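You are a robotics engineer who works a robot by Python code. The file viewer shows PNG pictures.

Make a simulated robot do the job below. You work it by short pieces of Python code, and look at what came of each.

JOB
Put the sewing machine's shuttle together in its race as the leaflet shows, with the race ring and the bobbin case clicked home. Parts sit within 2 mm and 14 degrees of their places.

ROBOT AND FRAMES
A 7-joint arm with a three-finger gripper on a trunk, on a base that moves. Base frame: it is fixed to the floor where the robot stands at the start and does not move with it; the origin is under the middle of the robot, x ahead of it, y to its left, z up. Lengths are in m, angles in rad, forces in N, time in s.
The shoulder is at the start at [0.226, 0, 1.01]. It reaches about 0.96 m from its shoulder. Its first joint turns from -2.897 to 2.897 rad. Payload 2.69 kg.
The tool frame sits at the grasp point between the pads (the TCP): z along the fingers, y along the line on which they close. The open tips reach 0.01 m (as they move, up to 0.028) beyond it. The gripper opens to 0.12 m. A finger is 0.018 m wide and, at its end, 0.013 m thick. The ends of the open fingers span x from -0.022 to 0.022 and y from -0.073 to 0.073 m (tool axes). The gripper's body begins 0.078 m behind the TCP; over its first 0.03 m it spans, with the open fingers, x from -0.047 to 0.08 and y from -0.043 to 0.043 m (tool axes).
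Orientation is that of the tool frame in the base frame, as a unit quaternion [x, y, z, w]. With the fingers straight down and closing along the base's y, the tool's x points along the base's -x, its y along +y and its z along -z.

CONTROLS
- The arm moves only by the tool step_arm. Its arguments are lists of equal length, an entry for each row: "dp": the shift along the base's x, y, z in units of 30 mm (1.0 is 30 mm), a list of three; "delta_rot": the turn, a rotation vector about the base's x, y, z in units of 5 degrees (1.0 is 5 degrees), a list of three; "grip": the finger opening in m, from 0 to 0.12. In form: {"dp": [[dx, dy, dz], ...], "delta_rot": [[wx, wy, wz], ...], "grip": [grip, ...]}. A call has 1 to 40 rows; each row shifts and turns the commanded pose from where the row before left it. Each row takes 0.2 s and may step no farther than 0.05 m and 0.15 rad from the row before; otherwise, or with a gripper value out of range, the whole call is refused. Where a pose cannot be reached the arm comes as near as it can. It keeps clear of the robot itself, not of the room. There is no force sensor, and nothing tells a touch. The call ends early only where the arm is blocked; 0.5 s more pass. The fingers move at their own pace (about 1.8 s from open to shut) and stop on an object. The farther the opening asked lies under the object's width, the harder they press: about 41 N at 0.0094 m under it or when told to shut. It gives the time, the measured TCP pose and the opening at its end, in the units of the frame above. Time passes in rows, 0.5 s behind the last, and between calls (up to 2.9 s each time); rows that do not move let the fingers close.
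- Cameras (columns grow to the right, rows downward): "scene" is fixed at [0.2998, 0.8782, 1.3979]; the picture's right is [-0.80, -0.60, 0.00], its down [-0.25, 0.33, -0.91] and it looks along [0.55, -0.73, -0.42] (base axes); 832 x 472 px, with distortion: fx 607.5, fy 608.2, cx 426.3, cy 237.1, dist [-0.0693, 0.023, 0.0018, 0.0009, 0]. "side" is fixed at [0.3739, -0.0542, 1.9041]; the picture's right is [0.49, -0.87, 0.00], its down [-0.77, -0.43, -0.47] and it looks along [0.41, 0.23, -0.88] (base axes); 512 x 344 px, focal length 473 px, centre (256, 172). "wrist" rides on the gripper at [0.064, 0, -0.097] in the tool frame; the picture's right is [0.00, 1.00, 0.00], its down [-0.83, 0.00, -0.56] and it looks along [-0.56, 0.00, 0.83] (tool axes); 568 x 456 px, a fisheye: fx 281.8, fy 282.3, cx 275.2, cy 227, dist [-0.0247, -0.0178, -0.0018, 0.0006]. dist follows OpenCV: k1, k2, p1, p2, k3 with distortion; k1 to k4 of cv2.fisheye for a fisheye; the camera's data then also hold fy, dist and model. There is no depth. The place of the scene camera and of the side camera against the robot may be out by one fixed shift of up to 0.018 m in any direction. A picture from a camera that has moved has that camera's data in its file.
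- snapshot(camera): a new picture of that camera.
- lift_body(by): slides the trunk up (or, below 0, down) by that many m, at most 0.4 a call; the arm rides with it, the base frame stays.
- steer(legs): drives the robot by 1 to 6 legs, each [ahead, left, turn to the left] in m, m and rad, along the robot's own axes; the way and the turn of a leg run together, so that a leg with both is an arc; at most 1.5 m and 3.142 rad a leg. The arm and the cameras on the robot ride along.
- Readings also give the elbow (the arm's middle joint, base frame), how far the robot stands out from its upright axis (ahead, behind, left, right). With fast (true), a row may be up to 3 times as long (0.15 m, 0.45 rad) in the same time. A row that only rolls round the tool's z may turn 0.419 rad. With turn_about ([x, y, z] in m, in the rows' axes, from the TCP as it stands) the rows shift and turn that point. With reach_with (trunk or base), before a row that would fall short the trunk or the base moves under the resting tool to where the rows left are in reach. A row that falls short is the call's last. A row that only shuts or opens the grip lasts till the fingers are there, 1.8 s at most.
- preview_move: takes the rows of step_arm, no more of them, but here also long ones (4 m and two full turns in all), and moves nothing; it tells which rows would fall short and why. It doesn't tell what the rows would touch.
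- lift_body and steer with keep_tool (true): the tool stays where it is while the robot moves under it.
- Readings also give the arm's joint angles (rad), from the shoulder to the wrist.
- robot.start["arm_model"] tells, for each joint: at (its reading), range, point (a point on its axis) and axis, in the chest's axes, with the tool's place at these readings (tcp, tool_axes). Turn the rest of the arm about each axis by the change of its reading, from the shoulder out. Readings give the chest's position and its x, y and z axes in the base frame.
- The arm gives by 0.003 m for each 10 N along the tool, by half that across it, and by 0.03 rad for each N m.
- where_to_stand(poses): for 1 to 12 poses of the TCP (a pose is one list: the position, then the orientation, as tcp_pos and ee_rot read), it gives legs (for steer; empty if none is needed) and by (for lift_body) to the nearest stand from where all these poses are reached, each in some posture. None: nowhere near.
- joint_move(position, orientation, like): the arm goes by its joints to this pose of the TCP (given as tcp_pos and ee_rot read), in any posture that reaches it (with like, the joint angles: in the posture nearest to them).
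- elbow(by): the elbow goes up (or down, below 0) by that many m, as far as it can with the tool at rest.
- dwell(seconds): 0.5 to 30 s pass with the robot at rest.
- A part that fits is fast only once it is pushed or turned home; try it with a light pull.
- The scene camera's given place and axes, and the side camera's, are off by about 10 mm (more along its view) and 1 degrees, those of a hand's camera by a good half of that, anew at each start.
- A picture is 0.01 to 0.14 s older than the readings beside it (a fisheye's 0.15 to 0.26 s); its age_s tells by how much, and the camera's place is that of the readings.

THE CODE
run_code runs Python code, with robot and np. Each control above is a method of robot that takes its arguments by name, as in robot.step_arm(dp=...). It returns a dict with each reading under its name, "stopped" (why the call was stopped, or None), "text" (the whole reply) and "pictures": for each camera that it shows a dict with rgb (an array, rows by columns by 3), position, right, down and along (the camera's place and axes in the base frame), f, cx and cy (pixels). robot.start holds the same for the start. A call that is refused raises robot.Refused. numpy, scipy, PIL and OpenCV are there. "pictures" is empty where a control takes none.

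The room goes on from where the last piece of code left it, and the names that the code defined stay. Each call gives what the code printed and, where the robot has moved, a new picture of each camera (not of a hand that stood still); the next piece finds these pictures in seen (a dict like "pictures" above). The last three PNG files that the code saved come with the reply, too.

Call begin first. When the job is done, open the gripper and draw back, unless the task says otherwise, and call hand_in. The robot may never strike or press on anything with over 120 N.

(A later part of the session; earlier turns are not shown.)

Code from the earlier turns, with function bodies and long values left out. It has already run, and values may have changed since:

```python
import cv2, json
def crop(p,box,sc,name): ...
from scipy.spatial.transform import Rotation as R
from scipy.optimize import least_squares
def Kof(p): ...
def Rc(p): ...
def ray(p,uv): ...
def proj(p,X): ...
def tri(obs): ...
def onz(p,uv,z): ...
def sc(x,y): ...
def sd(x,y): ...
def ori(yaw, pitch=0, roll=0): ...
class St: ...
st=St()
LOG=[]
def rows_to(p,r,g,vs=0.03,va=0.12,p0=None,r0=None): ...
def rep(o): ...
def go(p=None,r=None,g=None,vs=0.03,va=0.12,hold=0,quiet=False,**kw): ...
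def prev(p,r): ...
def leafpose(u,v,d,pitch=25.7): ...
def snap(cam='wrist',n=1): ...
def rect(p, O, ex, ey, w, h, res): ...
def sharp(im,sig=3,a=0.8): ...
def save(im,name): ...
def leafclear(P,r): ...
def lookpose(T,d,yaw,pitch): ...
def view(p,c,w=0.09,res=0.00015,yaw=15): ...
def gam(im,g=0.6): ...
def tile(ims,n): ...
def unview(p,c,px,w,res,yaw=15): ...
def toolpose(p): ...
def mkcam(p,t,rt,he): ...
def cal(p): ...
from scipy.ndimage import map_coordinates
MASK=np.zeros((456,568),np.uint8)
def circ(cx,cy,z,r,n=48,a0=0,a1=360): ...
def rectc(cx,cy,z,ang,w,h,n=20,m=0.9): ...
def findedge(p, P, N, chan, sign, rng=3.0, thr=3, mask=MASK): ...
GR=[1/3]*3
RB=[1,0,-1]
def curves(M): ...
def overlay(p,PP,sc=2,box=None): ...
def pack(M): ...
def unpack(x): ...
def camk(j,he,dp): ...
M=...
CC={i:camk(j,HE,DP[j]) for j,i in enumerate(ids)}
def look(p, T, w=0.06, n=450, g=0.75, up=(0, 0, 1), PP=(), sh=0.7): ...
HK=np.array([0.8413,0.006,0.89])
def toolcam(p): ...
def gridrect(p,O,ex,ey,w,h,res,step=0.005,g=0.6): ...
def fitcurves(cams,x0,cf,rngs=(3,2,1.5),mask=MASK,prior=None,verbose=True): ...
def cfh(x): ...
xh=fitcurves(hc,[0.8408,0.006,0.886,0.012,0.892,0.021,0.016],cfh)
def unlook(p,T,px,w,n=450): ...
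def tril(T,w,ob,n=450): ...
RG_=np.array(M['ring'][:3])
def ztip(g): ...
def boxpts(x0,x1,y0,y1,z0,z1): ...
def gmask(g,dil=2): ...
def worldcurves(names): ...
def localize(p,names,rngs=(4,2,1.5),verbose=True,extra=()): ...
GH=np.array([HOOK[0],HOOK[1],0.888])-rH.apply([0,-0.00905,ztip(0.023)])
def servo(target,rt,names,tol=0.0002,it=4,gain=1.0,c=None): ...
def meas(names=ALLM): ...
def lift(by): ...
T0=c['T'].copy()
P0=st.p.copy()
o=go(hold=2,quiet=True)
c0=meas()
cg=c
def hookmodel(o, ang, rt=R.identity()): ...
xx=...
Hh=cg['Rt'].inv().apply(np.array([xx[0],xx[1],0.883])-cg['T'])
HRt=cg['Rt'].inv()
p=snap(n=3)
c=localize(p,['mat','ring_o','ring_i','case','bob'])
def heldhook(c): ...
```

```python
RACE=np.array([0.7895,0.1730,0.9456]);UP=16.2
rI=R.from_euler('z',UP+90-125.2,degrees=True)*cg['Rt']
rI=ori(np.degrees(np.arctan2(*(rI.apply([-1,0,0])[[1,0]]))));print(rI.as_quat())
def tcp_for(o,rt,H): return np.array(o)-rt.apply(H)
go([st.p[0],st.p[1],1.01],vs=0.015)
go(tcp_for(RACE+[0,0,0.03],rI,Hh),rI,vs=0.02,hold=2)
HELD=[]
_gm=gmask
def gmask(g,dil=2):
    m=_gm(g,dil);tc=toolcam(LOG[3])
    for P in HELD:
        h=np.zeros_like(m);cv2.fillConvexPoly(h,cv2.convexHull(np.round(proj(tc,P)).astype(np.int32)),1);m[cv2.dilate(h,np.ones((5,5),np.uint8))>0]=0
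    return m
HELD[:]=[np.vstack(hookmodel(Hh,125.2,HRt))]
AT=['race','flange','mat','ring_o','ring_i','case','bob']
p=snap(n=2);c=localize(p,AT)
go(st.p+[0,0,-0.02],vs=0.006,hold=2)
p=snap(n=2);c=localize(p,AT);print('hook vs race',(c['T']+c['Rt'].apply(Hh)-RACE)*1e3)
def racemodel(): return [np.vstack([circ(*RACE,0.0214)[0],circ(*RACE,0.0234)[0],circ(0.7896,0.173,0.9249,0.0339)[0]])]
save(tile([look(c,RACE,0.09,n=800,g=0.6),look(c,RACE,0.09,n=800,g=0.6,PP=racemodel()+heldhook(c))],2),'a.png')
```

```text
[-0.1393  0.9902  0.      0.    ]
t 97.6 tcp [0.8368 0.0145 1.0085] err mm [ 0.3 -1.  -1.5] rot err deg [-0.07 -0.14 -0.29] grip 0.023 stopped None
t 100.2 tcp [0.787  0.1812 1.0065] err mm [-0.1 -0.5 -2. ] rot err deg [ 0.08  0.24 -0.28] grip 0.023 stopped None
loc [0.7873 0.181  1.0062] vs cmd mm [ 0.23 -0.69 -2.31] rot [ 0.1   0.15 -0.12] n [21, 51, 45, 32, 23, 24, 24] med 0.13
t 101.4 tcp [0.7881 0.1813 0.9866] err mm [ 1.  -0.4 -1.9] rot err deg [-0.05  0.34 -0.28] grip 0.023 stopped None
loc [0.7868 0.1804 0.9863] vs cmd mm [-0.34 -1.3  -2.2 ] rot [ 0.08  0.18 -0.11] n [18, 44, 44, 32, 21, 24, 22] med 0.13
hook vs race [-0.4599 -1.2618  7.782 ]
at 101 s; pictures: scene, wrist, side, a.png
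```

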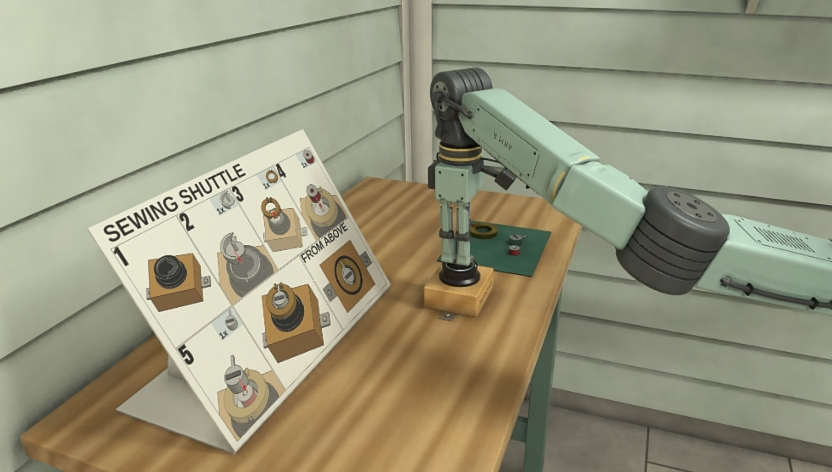

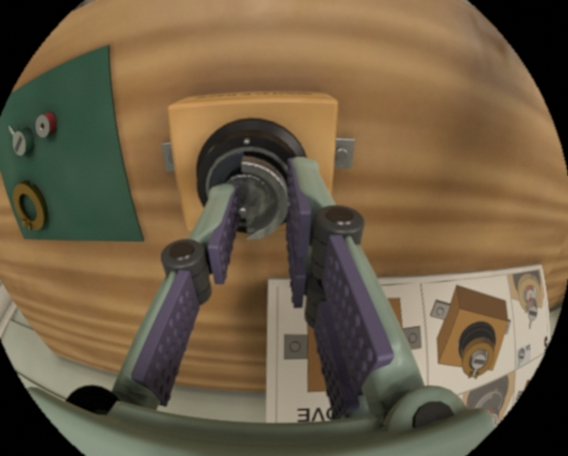

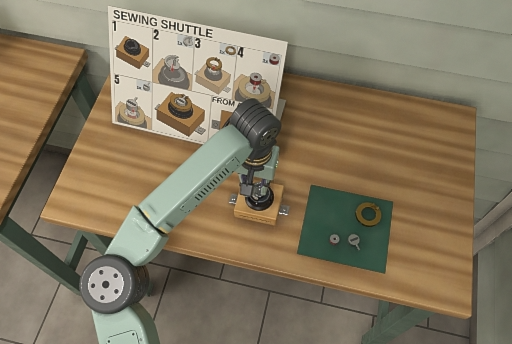

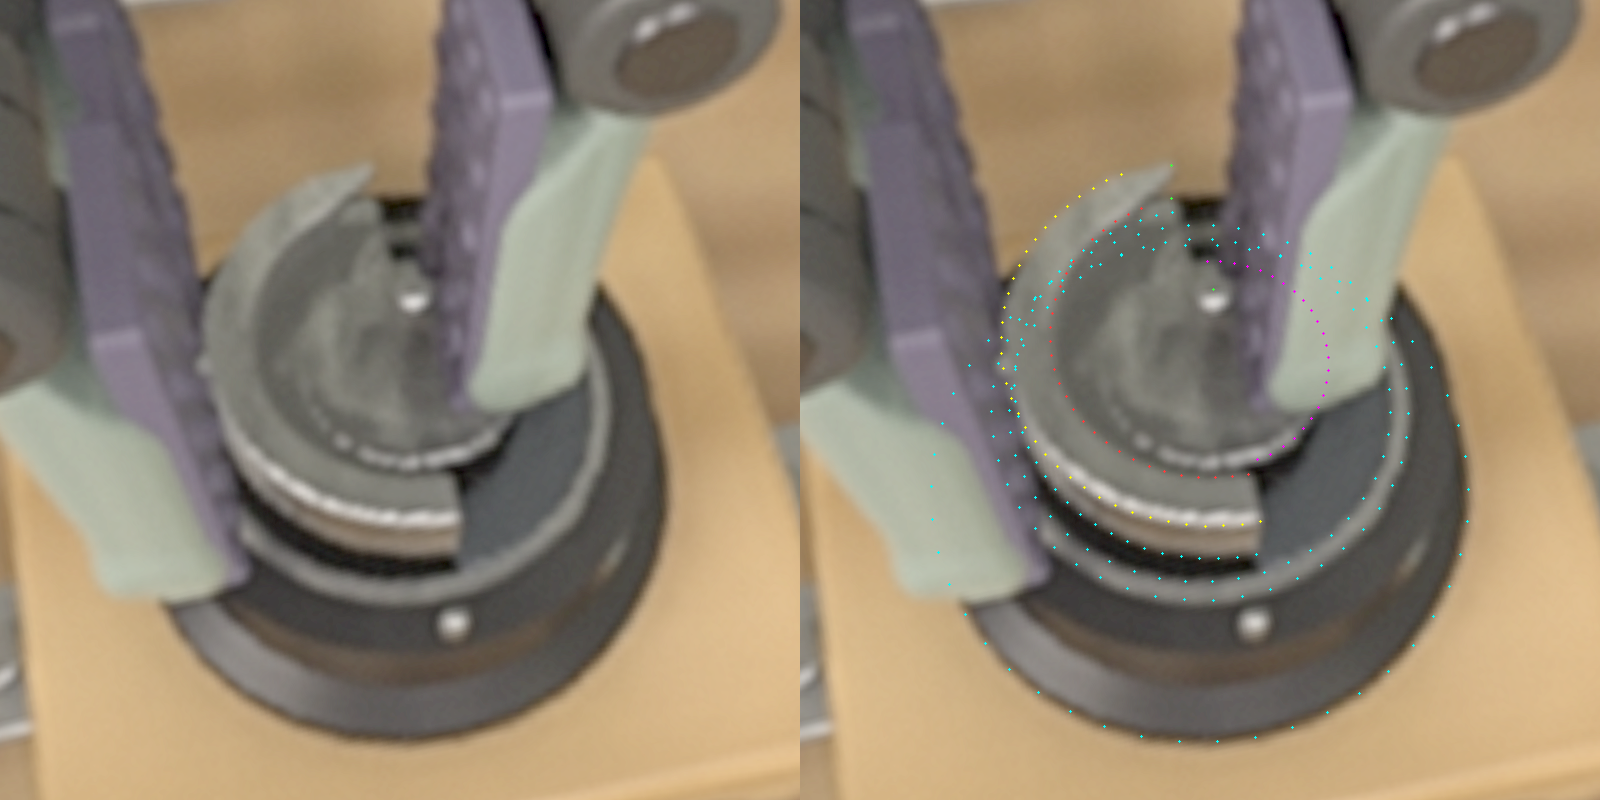

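```python
eU=np.array([np.cos(np.radians(UP)),np.sin(np.radians(UP)),0]);eL=np.array([-eU[1],eU[0],0])
def align(H,target,names,tol=0.00022,ztol=0.0008,it=14,c=None):
    for k in range(it+1):
        if c is None or k>0: c=localize(snap(n=2),names,verbose=False)
        e=np.array(target)-(c['T']+c['Rt'].apply(H))
        print(' err up/left/z mm',np.round([e@eU*1e3,e@eL*1e3,e[2]*1e3],2))
        if (np.hypot(*e[:2])<tol and abs(e[2])<ztol) or k==it: return c
        g=1.0 if np.linalg.norm(e)>0.0015 else 0.6
        d=g*e
        if abs(e[2])<ztol*0.6: d[2]=0
        go(st.p+d,vs=0.004,hold=2,quiet=True)
c=align(Hh,RACE-0.0003*eL+[0,0,0.0028],AT,c=c)
save(tile([look(c,RACE,0.09,n=800,g=0.6),look(c,RACE,0.09,n=800,g=0.6,PP=racemodel()+heldhook(c))],2),'a.png')
```

```text
err up/left/z mm [ 0.79  0.78 -4.98]
 err up/left/z mm [-0.63  0.06 -0.1 ]
 err up/left/z mm [ 0.64 -0.58 -0.31]
 err up/left/z mm [ 0.14 -0.19 -0.19]
 err up/left/z mm [-0.19  0.76  0.07]
 err up/left/z mm [ 0.12 -0.27 -0.08]
 err up/left/z mm [ 0.11 -0.22 -0.01]
 err up/left/z mm [-0.25  0.7   0.18]
 err up/left/z mm [ 0.1  -0.25 -0.02]
 err up/left/z mm [ 0.1  -0.19  0.02]
at 108 s; pictures: scene, wrist, side, a.png
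```

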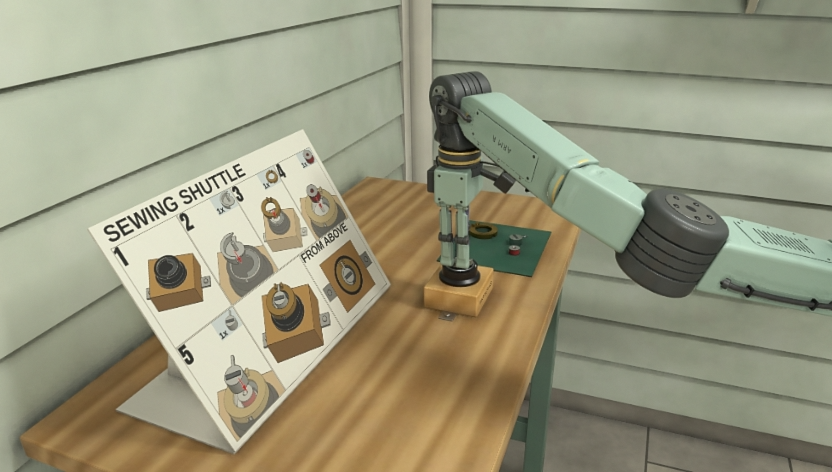

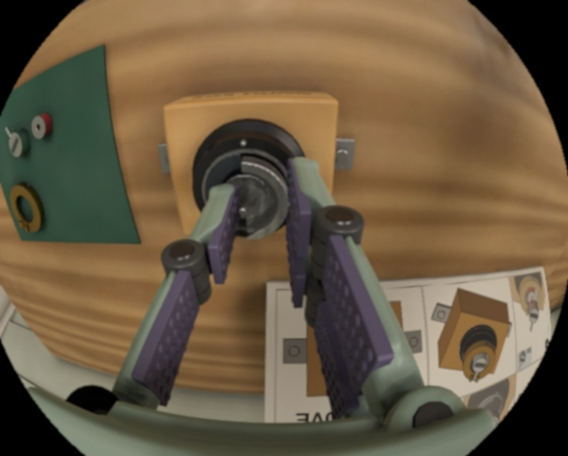

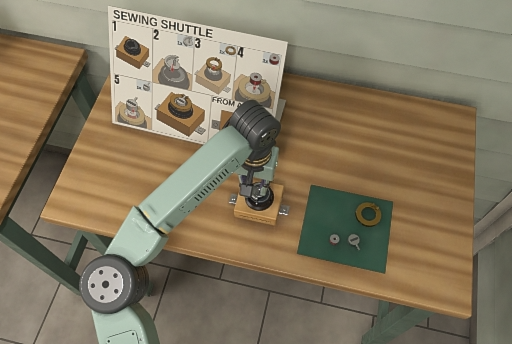

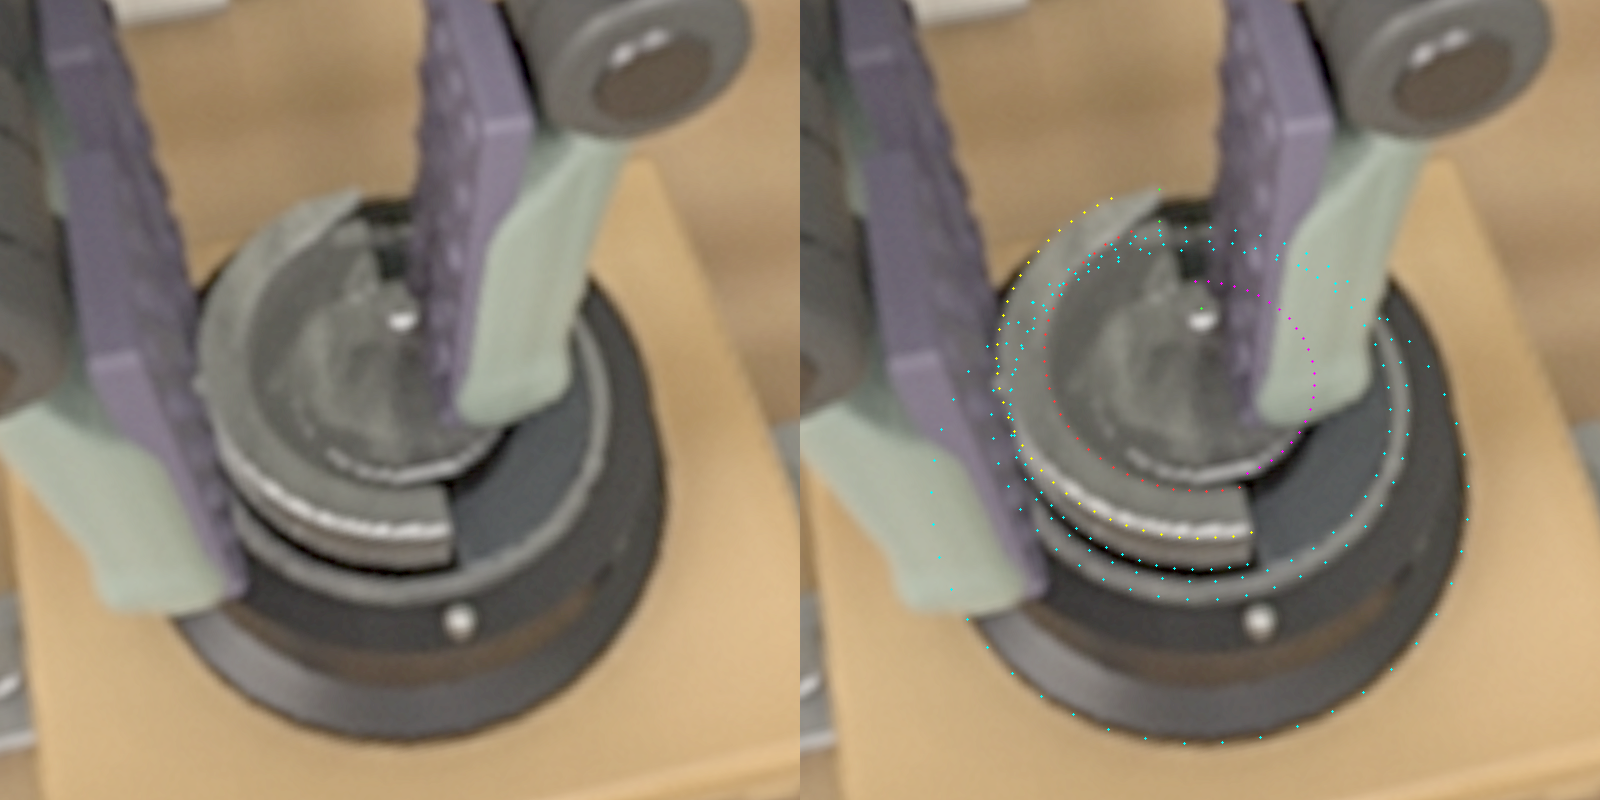

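```python
def where(c,H,ref=None):
    e=c['T']+c['Rt'].apply(H)-(RACE if ref is None else ref);return np.round([e@eU*1e3,e@eL*1e3,e[2]*1e3],2)
lift(-0.0045);go(hold=1,quiet=True);c1=localize(snap(n=2),AT);print(where(c1,Hh))
dz=-0.0042-where(c1,Hh)[2]*1e-3
ims=[look(c1,RACE,0.09,n=800,g=0.6,PP=heldhook(c1))]
if where(c1,Hh)[2]<-0.8:
    lift(dz);go(hold=1,quiet=True);c=localize(snap(n=2),AT);print(where(c,Hh));ims.append(look(c,RACE,0.09,n=800,g=0.6,PP=heldhook(c)))
save(tile(ims,2),'a.png')
```

```text
loc [0.7872 0.1817 0.9771] vs cmd mm [-0.49 -1.06 -1.96] rot [ 0.03  0.17 -0.07] n [12, 39, 44, 32, 14, 24, 21] med 0.14
[-0.05 -0.05 -1.45]
loc [0.7876 0.182  0.974 ] vs cmd mm [-0.06 -0.73 -2.28] rot [ 0.01  0.17 -0.07] n [12, 37, 44, 32, 12, 24, 21] med 0.13
[ 0.45  0.14 -4.52]
at 110 s; pictures: scene, wrist, side, a.png
```

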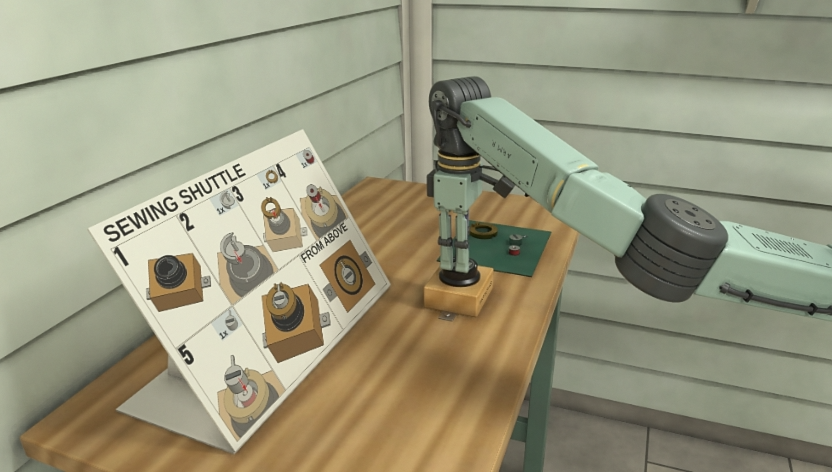

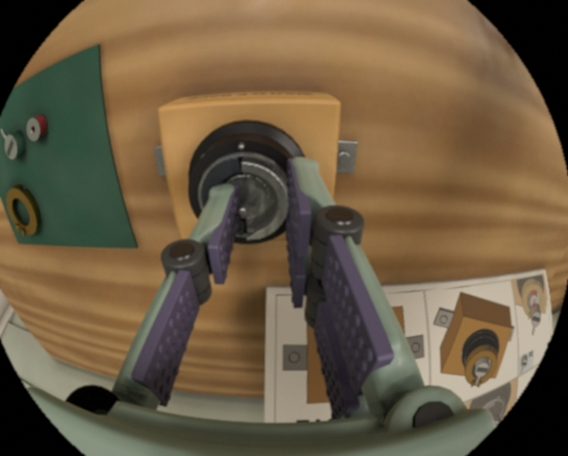

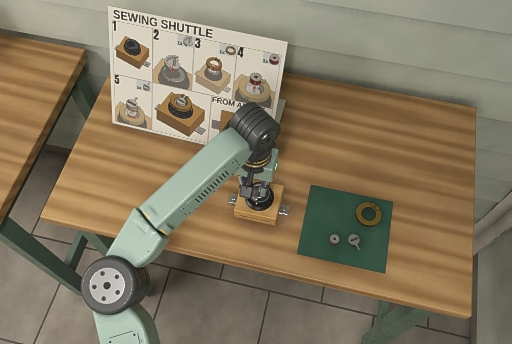

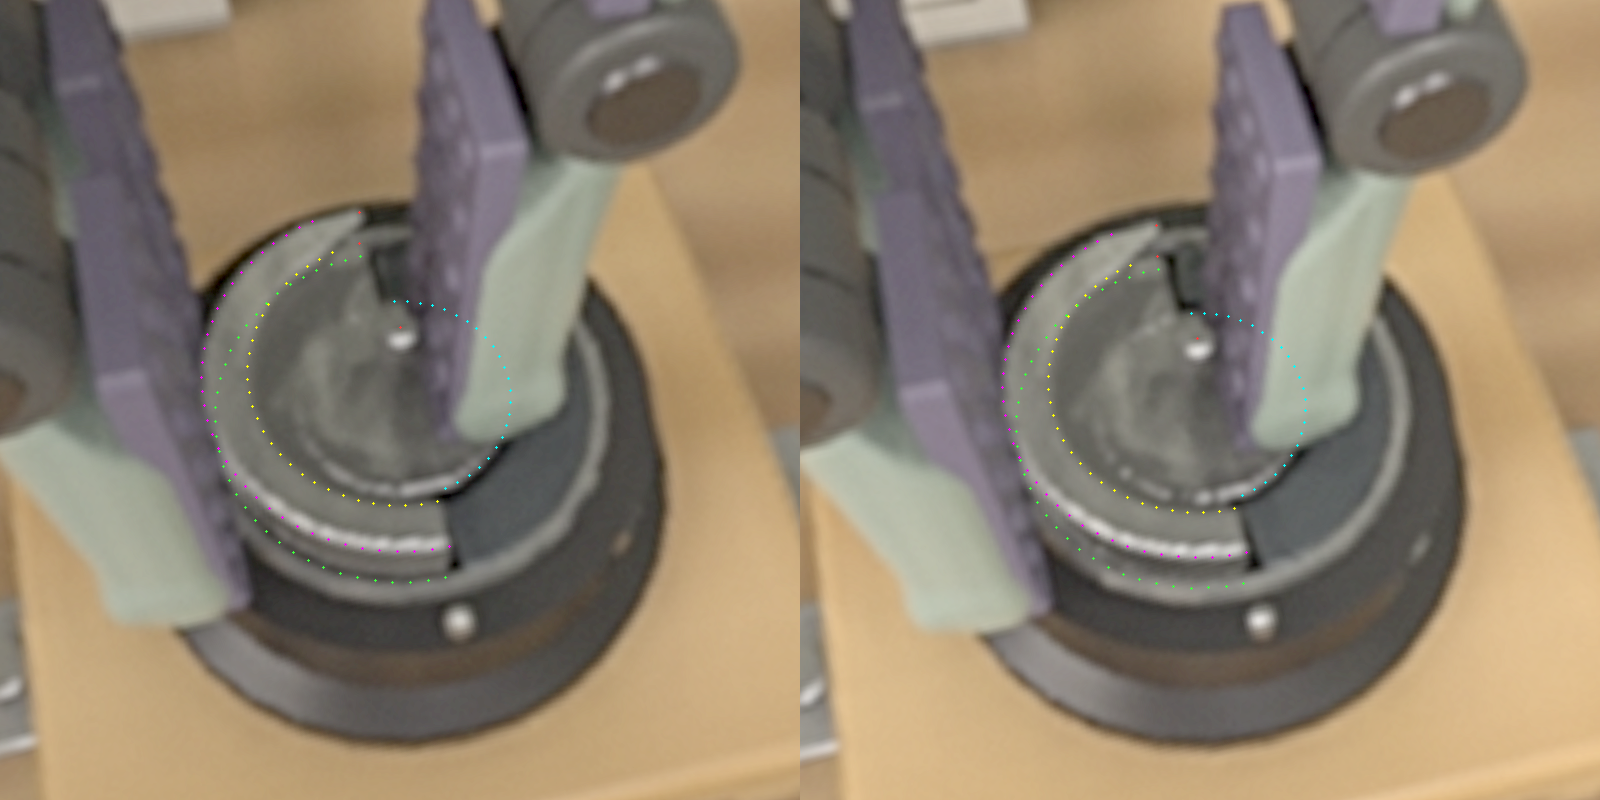

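```python
go(g=0.031,hold=3);HELD[:]=[]
p1=snap(n=2);c1=localize(p1,AT)
lift(0.0075);go(st.p+[0,0,0.012],vs=0.006);go(g=0.08)
va=[]
for yw,off,dz in((16,0.0,0.035),(16,0.05,0.035),(106,0.0,0.035)):
    a=np.radians(yw);go(RACE+[off*np.cos(a),off*np.sin(a),dz+0.012],ori(yw),hold=2,quiet=True);va.append(localize(snap(n=3),AT))
def cfh2(x,ang=UP+90):
    cx,cy,z=x[:3]
    return [circ(cx,cy,z+0.0027,0.0123,20,ang+110,ang+250)+(GR,-1,6),circ(cx,cy,z+0.0096,0.0163,24,ang-65,ang+75)+(GR,1,4)]
x=fitcurves(va,[RACE[0],RACE[1],RACE[2]-0.0096],cfh2,mask=gmask(0.08));print(x,(x-RACE)*1e3)
save(tile([look(k,RACE,0.07,n=600,g=0.7) for k in va]+[look(k,RACE,0.07,n=600,g=0.7,PP=hookmodel(x,UP+90)[:4]) for k in va],3),'a.png')
```

```text
t 111.5 tcp [0.7882 0.1803 0.9738] err mm [ 0.5 -2.4 -2.5] rot err deg [-0.13  0.1  -0.28] grip 0.0311 stopped None
loc [0.7878 0.1818 0.9738] vs cmd mm [ 0.1  -0.95 -2.49] rot [-0.24 -0.02 -0.09] n [24, 38, 44, 32, 12, 24, 21] med 0.17
t 113.1 tcp [0.787  0.1817 0.9945] err mm [-0.7 -1.  -1.3] rot err deg [-0.13  0.1  -0.28] grip 0.0311 stopped None
t 114.1 tcp [0.787  0.1817 0.9944] err mm [-0.7 -1.  -1.4] rot err deg [-0.13  0.1  -0.28] grip 0.0795 stopped None
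loc [0.7892 0.1715 0.9902] vs cmd mm [-0.27 -1.5  -2.39] rot [-0.26 -0.   -0.12] n [47, 40, 44, 32, 23, 24, 30] med 0.14
loc [0.8369 0.1852 0.9904] vs cmd mm [-0.69 -1.57 -2.24] rot [-0.36  0.12 -0.04] n [39, 31, 42, 32, 0, 12, 46] med 0.13
loc [0.7895 0.1717 0.9897] vs cmd mm [ 0.01 -1.35 -2.88] rot [-0.3  -0.21  0.19] n [42, 2, 0, 0, 0, 0, 30] med 0.22
n 123 med px 0.29
[0.7898 0.1733 0.9396] [ 0.2674  0.2504 -5.9786]
at 119 s; pictures: scene, wrist, side, a.png
```

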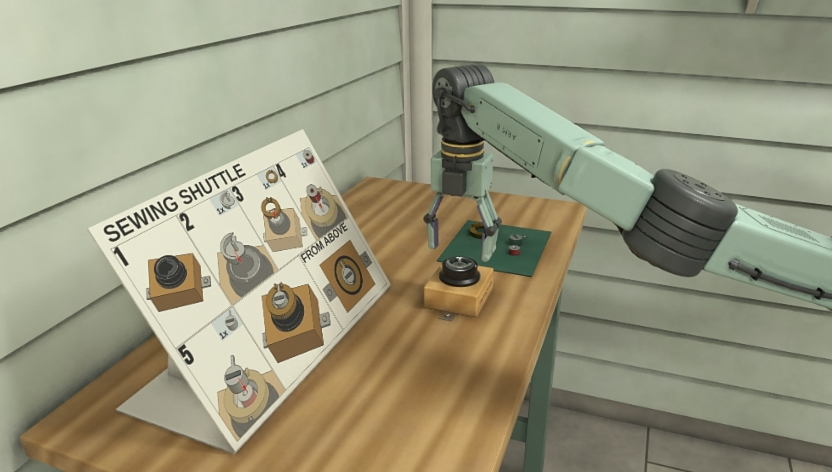

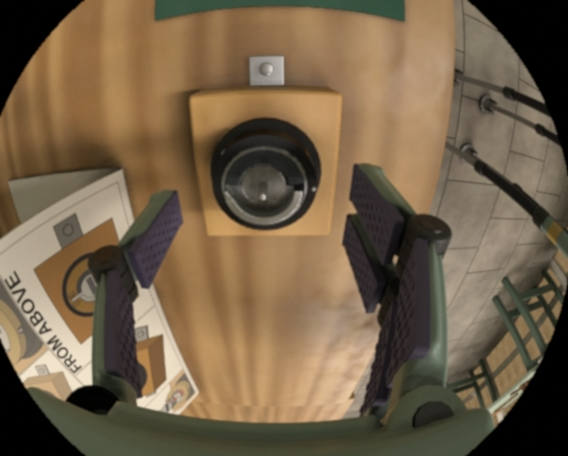

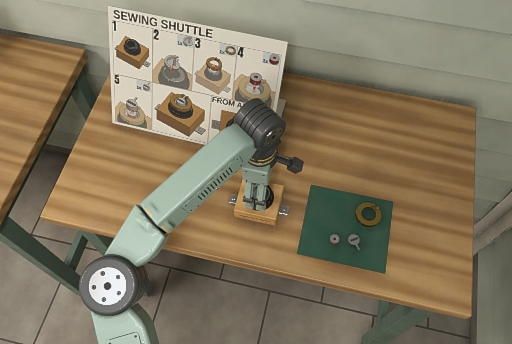

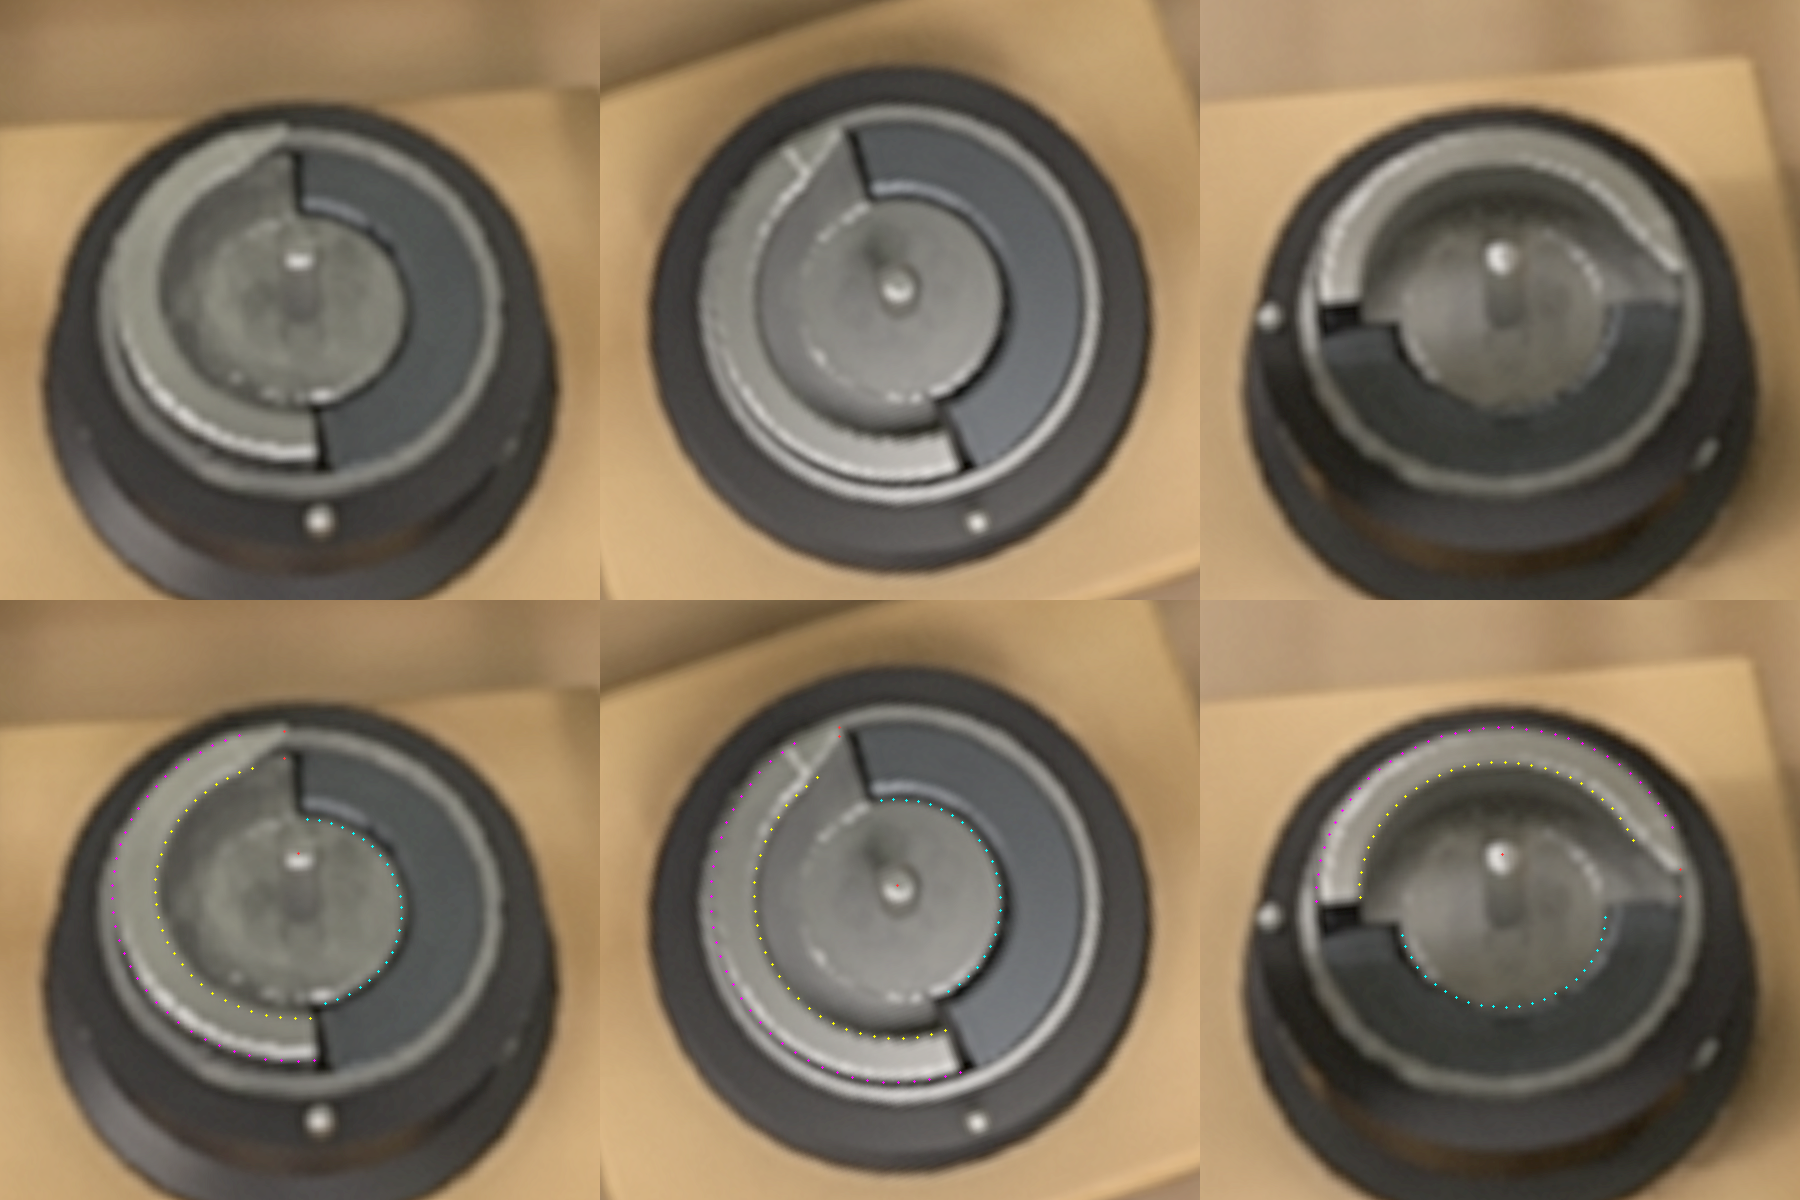

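```python
HOOKZ=x.copy()
for nm,ob in dict(lugL=[(11,259,88),(13,548,146),(14,1133,93),(15,1529,97),(17,612,560),(19,1698,612)],lugR=[(11,322,118),(13,601,97),(14,1201,109),(15,1601,93),(17,683,548),(19,1725,659)]).items():
    X,e=tril(RG_,0.075,ob);d=X[:2]-RG_[:2];print(nm,X,'r',np.hypot(*d).round(4),'ang',np.degrees(np.arctan2(d[1],d[0])).round(1),np.abs(e).max())
def silh(c,x,half=50):
    a=np.degrees(np.arctan2(*(RACE-c['position'])[[1,0]]));return circ(RACE[0],RACE[1],x[0],x[1],24,a-half,a+half)
cams=[CC[i] for i in (3,5,19,18,21)]+[va[0],va[2]]
xs=np.array([0.943,0.029])
for rng in(3,2,1.5):
    E=[findedge(k,*silh(k,xs,70),RB,1,rng,8,gmask(k['grip'])) for k in cams]
    r=least_squares(lambda x:np.concatenate([np.sum((proj(k,silh(k,x,70)[0])-q)*n,1)[ok]/.3 for k,(q,n,ok) in zip(cams,E)]),xs,loss='soft_l1',x_scale=1e-3);xs=r.x
print('shoulder',xs,np.median(np.abs(r.fun))*.3)
RING=np.array([M['ring'][0],M['ring'][1],0.883]);RANG=-13.4
rR=ori(RANG);GR_=RING+[0,0,0.002]-rR.apply([0,0.00015,ztip(0.058)]);print(GR_)
go([0.80,0.12,1.02],ori(60));prev(GR_+[0,0,0.05],rR)
go(GR_+[0,0,0.06],rR,0.074);go(GR_+[0,0,0.02],vs=0.01,hold=2)
MM=['mat','ring_o','ring_i','case','bob']
c=localize(snap(n=2),MM)
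```

```text
lugL [ 0.9147 -0.0636  0.897 ] r 0.0245 ang 0.6 0.5
lugR [ 0.9116 -0.0756  0.8972] r 0.0245 ang -28.8 0.3
shoulder [0.9444 0.0283] 0.22636508104040998
[ 0.8902 -0.0639  0.9118]
t 121.1 tcp [0.8005 0.1198 1.018 ] err mm [ 0.5 -0.2 -2. ] rot err deg [-0.21  0.14 -0.16] grip 0.0795 stopped None
every row is in reach
t 123.8 tcp [ 0.8894 -0.0651  0.968 ] err mm [-0.8 -1.2 -3.8] rot err deg [-0.06  0.47  0.19] grip 0.0735 stopped None
t 125.2 tcp [ 0.891  -0.0648  0.9305] err mm [ 0.8 -0.9 -1.3] rot err deg [-0.07  0.35 -0.38] grip 0.0735 stopped None
loc [ 0.8908 -0.0651  0.9293] vs cmd mm [ 0.69 -1.18 -2.46] rot [-0.04  0.35 -0.14] n [52, 45, 32, 24, 4] med 0.12
at 125 s; pictures: scene, wrist, side
```

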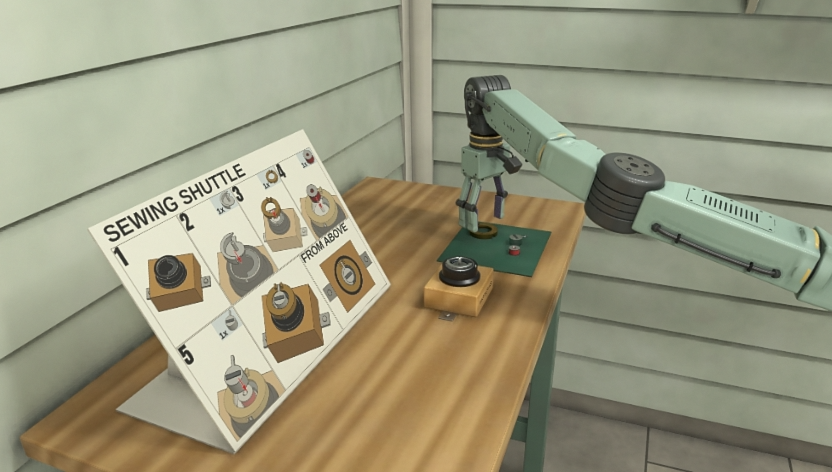

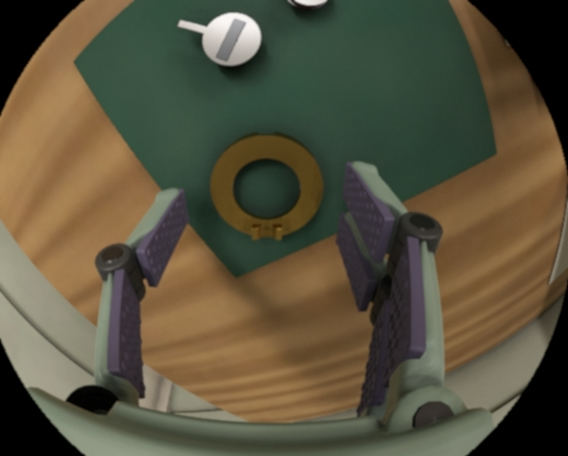

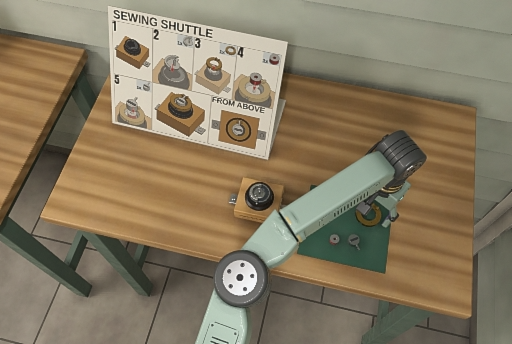

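```python
RANG=-13.8;rR=ori(RANG);GR_=RING+[0,0,0.0022]-rR.apply([0,0.00015,ztip(0.058)])
c=servo(GR_+[0,0,0.005],rR,MM,c=c,it=1)
c=align(np.zeros(3),GR_,MM,tol=0.0004,ztol=0.0005,it=8,c=c);print(np.degrees((rR*c['Rt'].inv()).as_rotvec()))
go(g=0.063,hold=1);go(g=0.051,hold=4)
cg=localize(snap(n=3),['mat','case','bob'])
def cfr(x): return [circ(x[0],x[1],x[2],0.0292)+([1,0,0],-1,8),circ(x[0],x[1],x[2],0.0171,32)+([1,0,0],1,8)]
xr=fitcurves([cg],M['ring'][:3],cfr,mask=gmask(0.058,0));print(xr,(xr-M['ring'][:3])*1e3)
save(look(cg,xr,0.09,n=800,g=0.6,PP=[k[0] for k in cfr(xr)]),'a.png')
```

```text
servo err mm [ -0.69   1.18 -12.34] deg [ 0.04 -0.35 -0.26]
 servo err mm [0.12 0.32 0.53] deg [ 0.15  0.25 -0.26]
 err up/left/z mm [ 0.21  0.27 -4.47]
 err up/left/z mm [-0.53 -0.47 -0.45]
 err up/left/z mm [ 0.33  0.03 -0.2 ]
[ 0.0913  0.1556 -0.2297]
t 128.9 tcp [ 0.8902 -0.0637  0.9121] err mm [ 0.8 -0.9 -2.6] rot err deg [-0.14  0.14 -0.01] grip 0.0627 stopped None
t 130.5 tcp [ 0.8902 -0.0637  0.9122] err mm [ 0.8 -0.9 -2.5] rot err deg [-0.14  0.14 -0.01] grip 0.0572 stopped None
loc [ 0.8898 -0.064   0.9123] vs cmd mm [ 0.49 -1.21 -2.44] rot [-0.13  0.17  0.09] n [46, 24, 0] med 0.09
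n 64 med px 0.18
[ 0.89   -0.0639  0.8933] [-0.1553 -0.0777  0.1214]
at 131 s; pictures: scene, wrist, side, a.png
```

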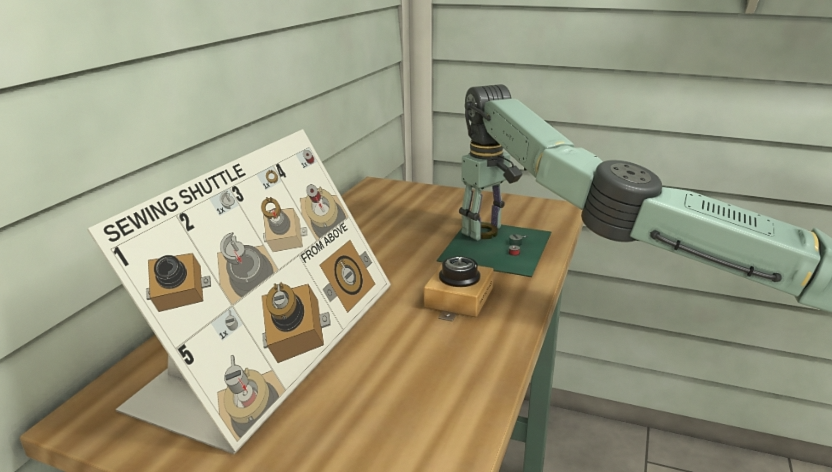

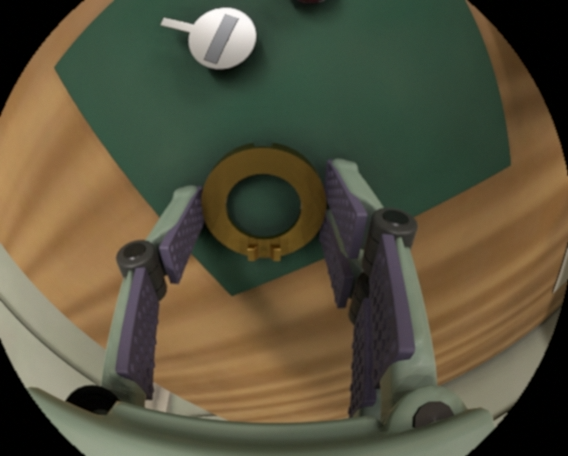

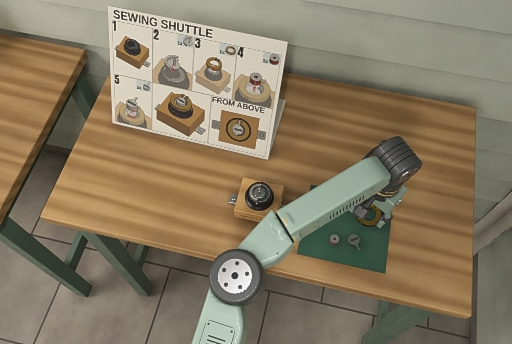

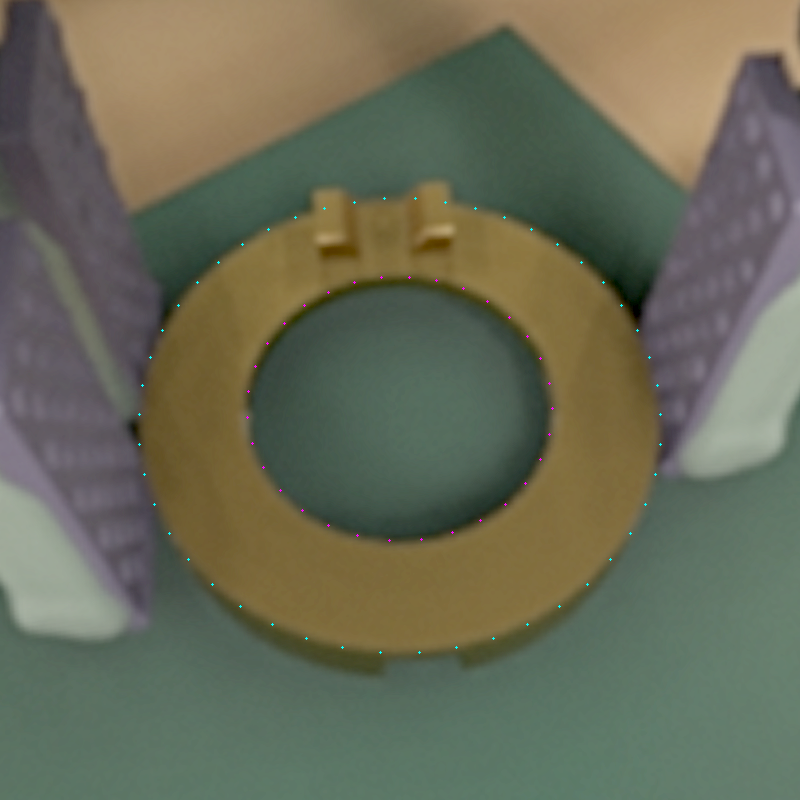

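```python
go(g=0.046,hold=3)
cg=localize(snap(n=3),['mat','case','bob']);xr=fitcurves([cg],M['ring'][:3],cfr,mask=gmask(0.058,0));print((xr-M['ring'][:3])*1e3)
Hr=cg['Rt'].inv().apply(np.array([xr[0],xr[1],xr[2]-0.0101])-cg['T']);RRt=cg['Rt'].inv();print(Hr)
def ringmodel(o,ang,rt=R.identity()):
    lug=np.array([[0.0245*np.cos(np.radians(ang+a)),0.0245*np.sin(np.radians(ang+a)),0.0141] for a in(-14.7,14.7)]+[[0.0287*np.cos(np.radians(ang+a)),0.0287*np.sin(np.radians(ang+a)),0.001] for a in(172,188)])
    return [rt.apply(P)+o for P in (circ(0,0,0.0101,0.0292)[0],circ(0,0,0.0101,0.0171,32)[0],circ(0,0,0,0.029,30,ang+100,ang+260)[0],lug)]
def heldring(c): return ringmodel(c['T']+c['Rt'].apply(Hr),RANG,c['Rt']*RRt)
HELD[:]=[np.vstack(ringmodel(Hr,RANG,RRt))]
go(st.p+[0,0,0.015],vs=0.004,quiet=True);go([st.p[0],st.p[1],1.02],vs=0.02,quiet=True)
rI=R.from_euler('z',UP-RANG,degrees=True)*st.r
OFF=st.p*0+[0.0,0.001,0.0023]
go(tcp_for(RACE+[0,0,0.035],rI,Hr)+OFF,rI,vs=0.02,hold=2)
AT=['race','flange','mat','case','bob']
c1=localize(snap(n=2),AT);print(where(c1,Hr))
go(st.p+[0,0,-0.02],vs=0.006,hold=2)
c=localize(snap(n=2),AT);print(where(c,Hr))
save(tile([look(k,RACE+[0,0,0.01],0.1,n=800,g=0.6,PP=heldring(k)+racemodel()) for k in(c1,c)],2),'a.png')
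```

```text
t 131.5 tcp [ 0.8902 -0.0637  0.9122] err mm [ 0.8 -0.9 -2.5] rot err deg [-0.14  0.14 -0.01] grip 0.0572 stopped None
loc [ 0.8898 -0.064   0.9123] vs cmd mm [ 0.48 -1.21 -2.41] rot [-0.12  0.17  0.08] n [46, 23, 0] med 0.09
n 64 med px 0.24
[-0.1827 -0.06    0.1286]
[-0.      0.0002  0.0291]
t 137.3 tcp [0.7915 0.173  1.0108] err mm [ 2.1 -0.7 -1.2] rot err deg [-0.27  0.17 -0.13] grip 0.0572 stopped None
loc [0.79   0.1728 1.0111] vs cmd mm [ 0.58 -0.87 -0.97] rot [-0.31  0.07  0.15] n [12, 52, 23, 24, 24] med 0.1
[ 0.52 -0.17 36.33]
t 138.5 tcp [0.7904 0.1718 0.9895] err mm [ 1.  -1.9 -2.5] rot err deg [-0.27  0.17 -0.13] grip 0.0572 stopped None
loc [0.7899 0.173  0.9905] vs cmd mm [ 0.55 -0.63 -1.51] rot [-0.15  0.05  0.13] n [0, 43, 23, 24, 22] med 0.09
[ 0.59  0.13 15.79]
at 139 s; pictures: scene, wrist, side, a.png
```

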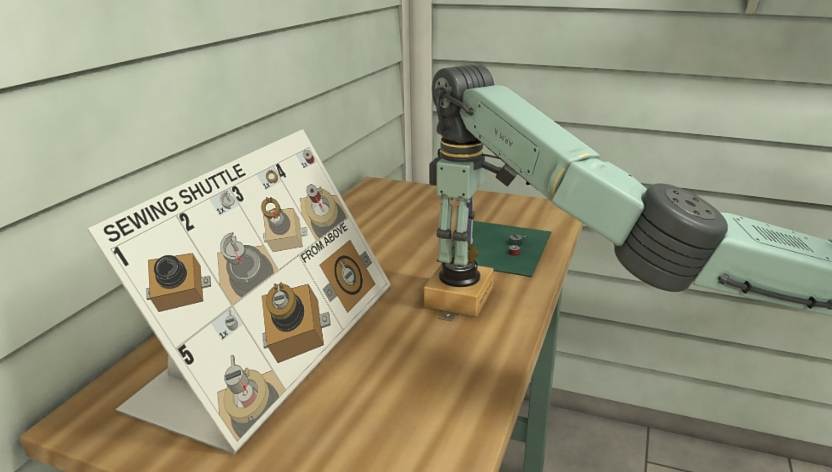

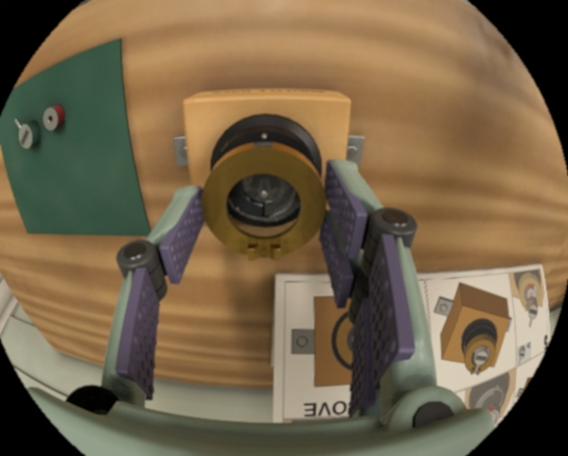

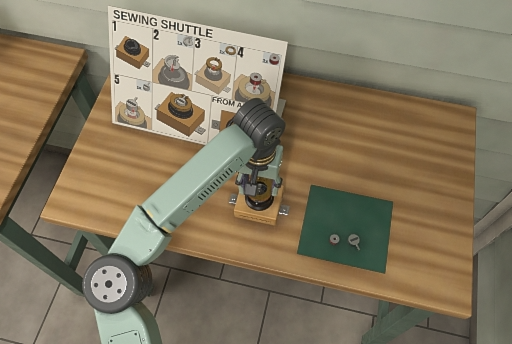

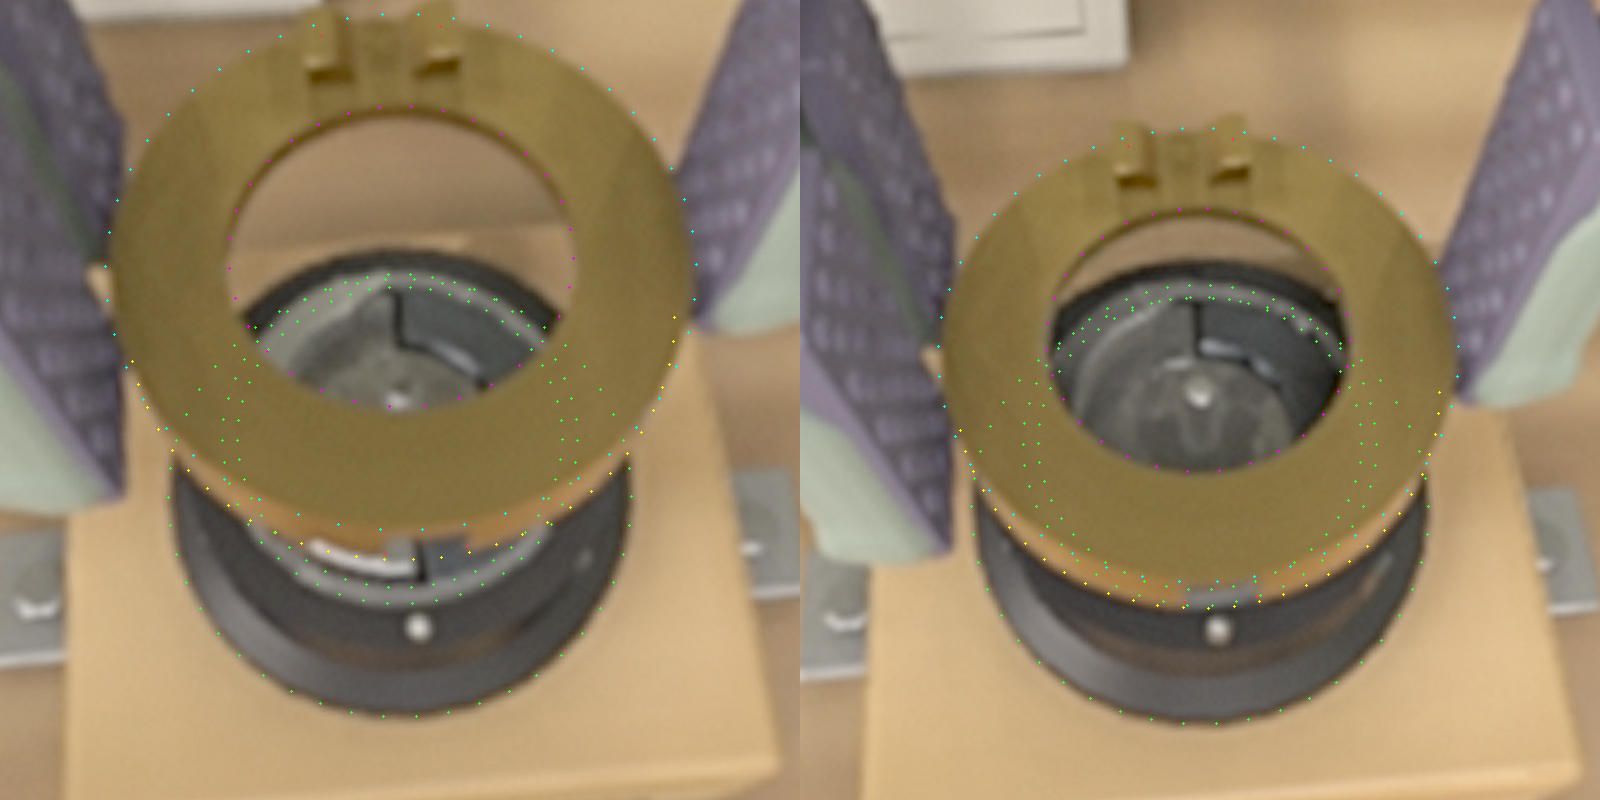

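```python
_fe=findedge
def findedge(p,P,N,chan,sign,rng=3.0,thr=3,mask=MASK):
    if sign!='any': return _fe(p,P,N,chan,sign,rng,thr,mask)
    uv=proj(p,P);T=np.cross([0,0,1.],N);t=proj(p,P+1e-4*T)-uv
    n=np.c_[t[:,1],-t[:,0]];n/=np.linalg.norm(n,axis=1)[:,None]
    img=p.get('f32',p['rgb']).astype(np.float32);ss=np.arange(-rng-1.5,rng+1.51,0.25);G=uv[:,None]+ss[None,:,None]*n[:,None];tt=np.c_[-n[:,1],n[:,0]]
    v=np.stack([np.mean([map_coordinates(img[...,ch],[G[...,1]+k*tt[:,1:2],G[...,0]+k*tt[:,0:1]],order=3,mode='nearest') for k in(-.7,0,.7)],0) for ch in range(3)],-1)
    g=np.linalg.norm(v[:,9:-3]-v[:,3:-9],axis=-1);s2=ss[6:-6];k=np.argmax(g,1);ok=(k>0)&(k<len(s2)-1);k=np.clip(k,1,len(s2)-2);i=np.arange(len(k))
    a,b,c=g[i,k-1],g[i,k],g[i,k+1];d=s2[k]+0.125*(a-c)/np.minimum(a-2*b+c,-1e-6);ok&=b>thr;H,W=img.shape[:2]
    ok&=(uv[:,0]>3)&(uv[:,0]<W-4)&(uv[:,1]>3)&(uv[:,1]<H-4)
    if mask is not None: ok&=mask[np.clip(uv[:,1].astype(int),0,H-1),np.clip(uv[:,0].astype(int),0,W-1)]>0
    return uv+d[:,None]*n,n,ok
def refit_ring(c,ang=UP):
    o=c['T']+c['Rt'].apply(Hr)+[0,0,0.0101]
    x=fitcurves([c],o,lambda x:[circ(x[0],x[1],x[2],0.0292,40,ang+25,ang+100)+(None,'any',10),circ(x[0],x[1],x[2],0.0292,40,ang-100,ang-25)+(None,'any',10),circ(x[0],x[1],x[2],0.0171,30,ang+80,ang+280)+(None,'any',10)],rngs=(2,1.5),mask=_gm(0.057,0),prior=[0.001,0.001,0.0003])
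    return c['Rt'].inv().apply(x-o)
print(refit_ring(cg,RANG)*1e3,refit_ring(c1)*1e3,refit_ring(c)*1e3)
c=align(Hr,RACE+[0,0,0.0055],AT,c=c,it=3,tol=0.0005)
print(refit_ring(c)*1e3)
save(tile([look(c,RACE+[0,0,0.01],0.09,n=800,g=0.6),look(c,RACE+[0,0,0.01],0.09,n=800,g=0.6,PP=heldring(c)+racemodel())],2),'a.png')
```

```text
n 76 med px 0.1
n 71 med px 0.14
n 69 med px 0.08
[ 0.42    0.0044 -0.3223] [0.3381 0.027  0.1535] [0.1887 0.0239 0.3926]
 err up/left/z mm [ -0.59  -0.13 -10.29]
 err up/left/z mm [ 0.18 -0.23  0.33]
n 65 med px 0.12
[0.2275 0.0199 0.3103]
at 140 s; pictures: scene, wrist, side, a.png
```

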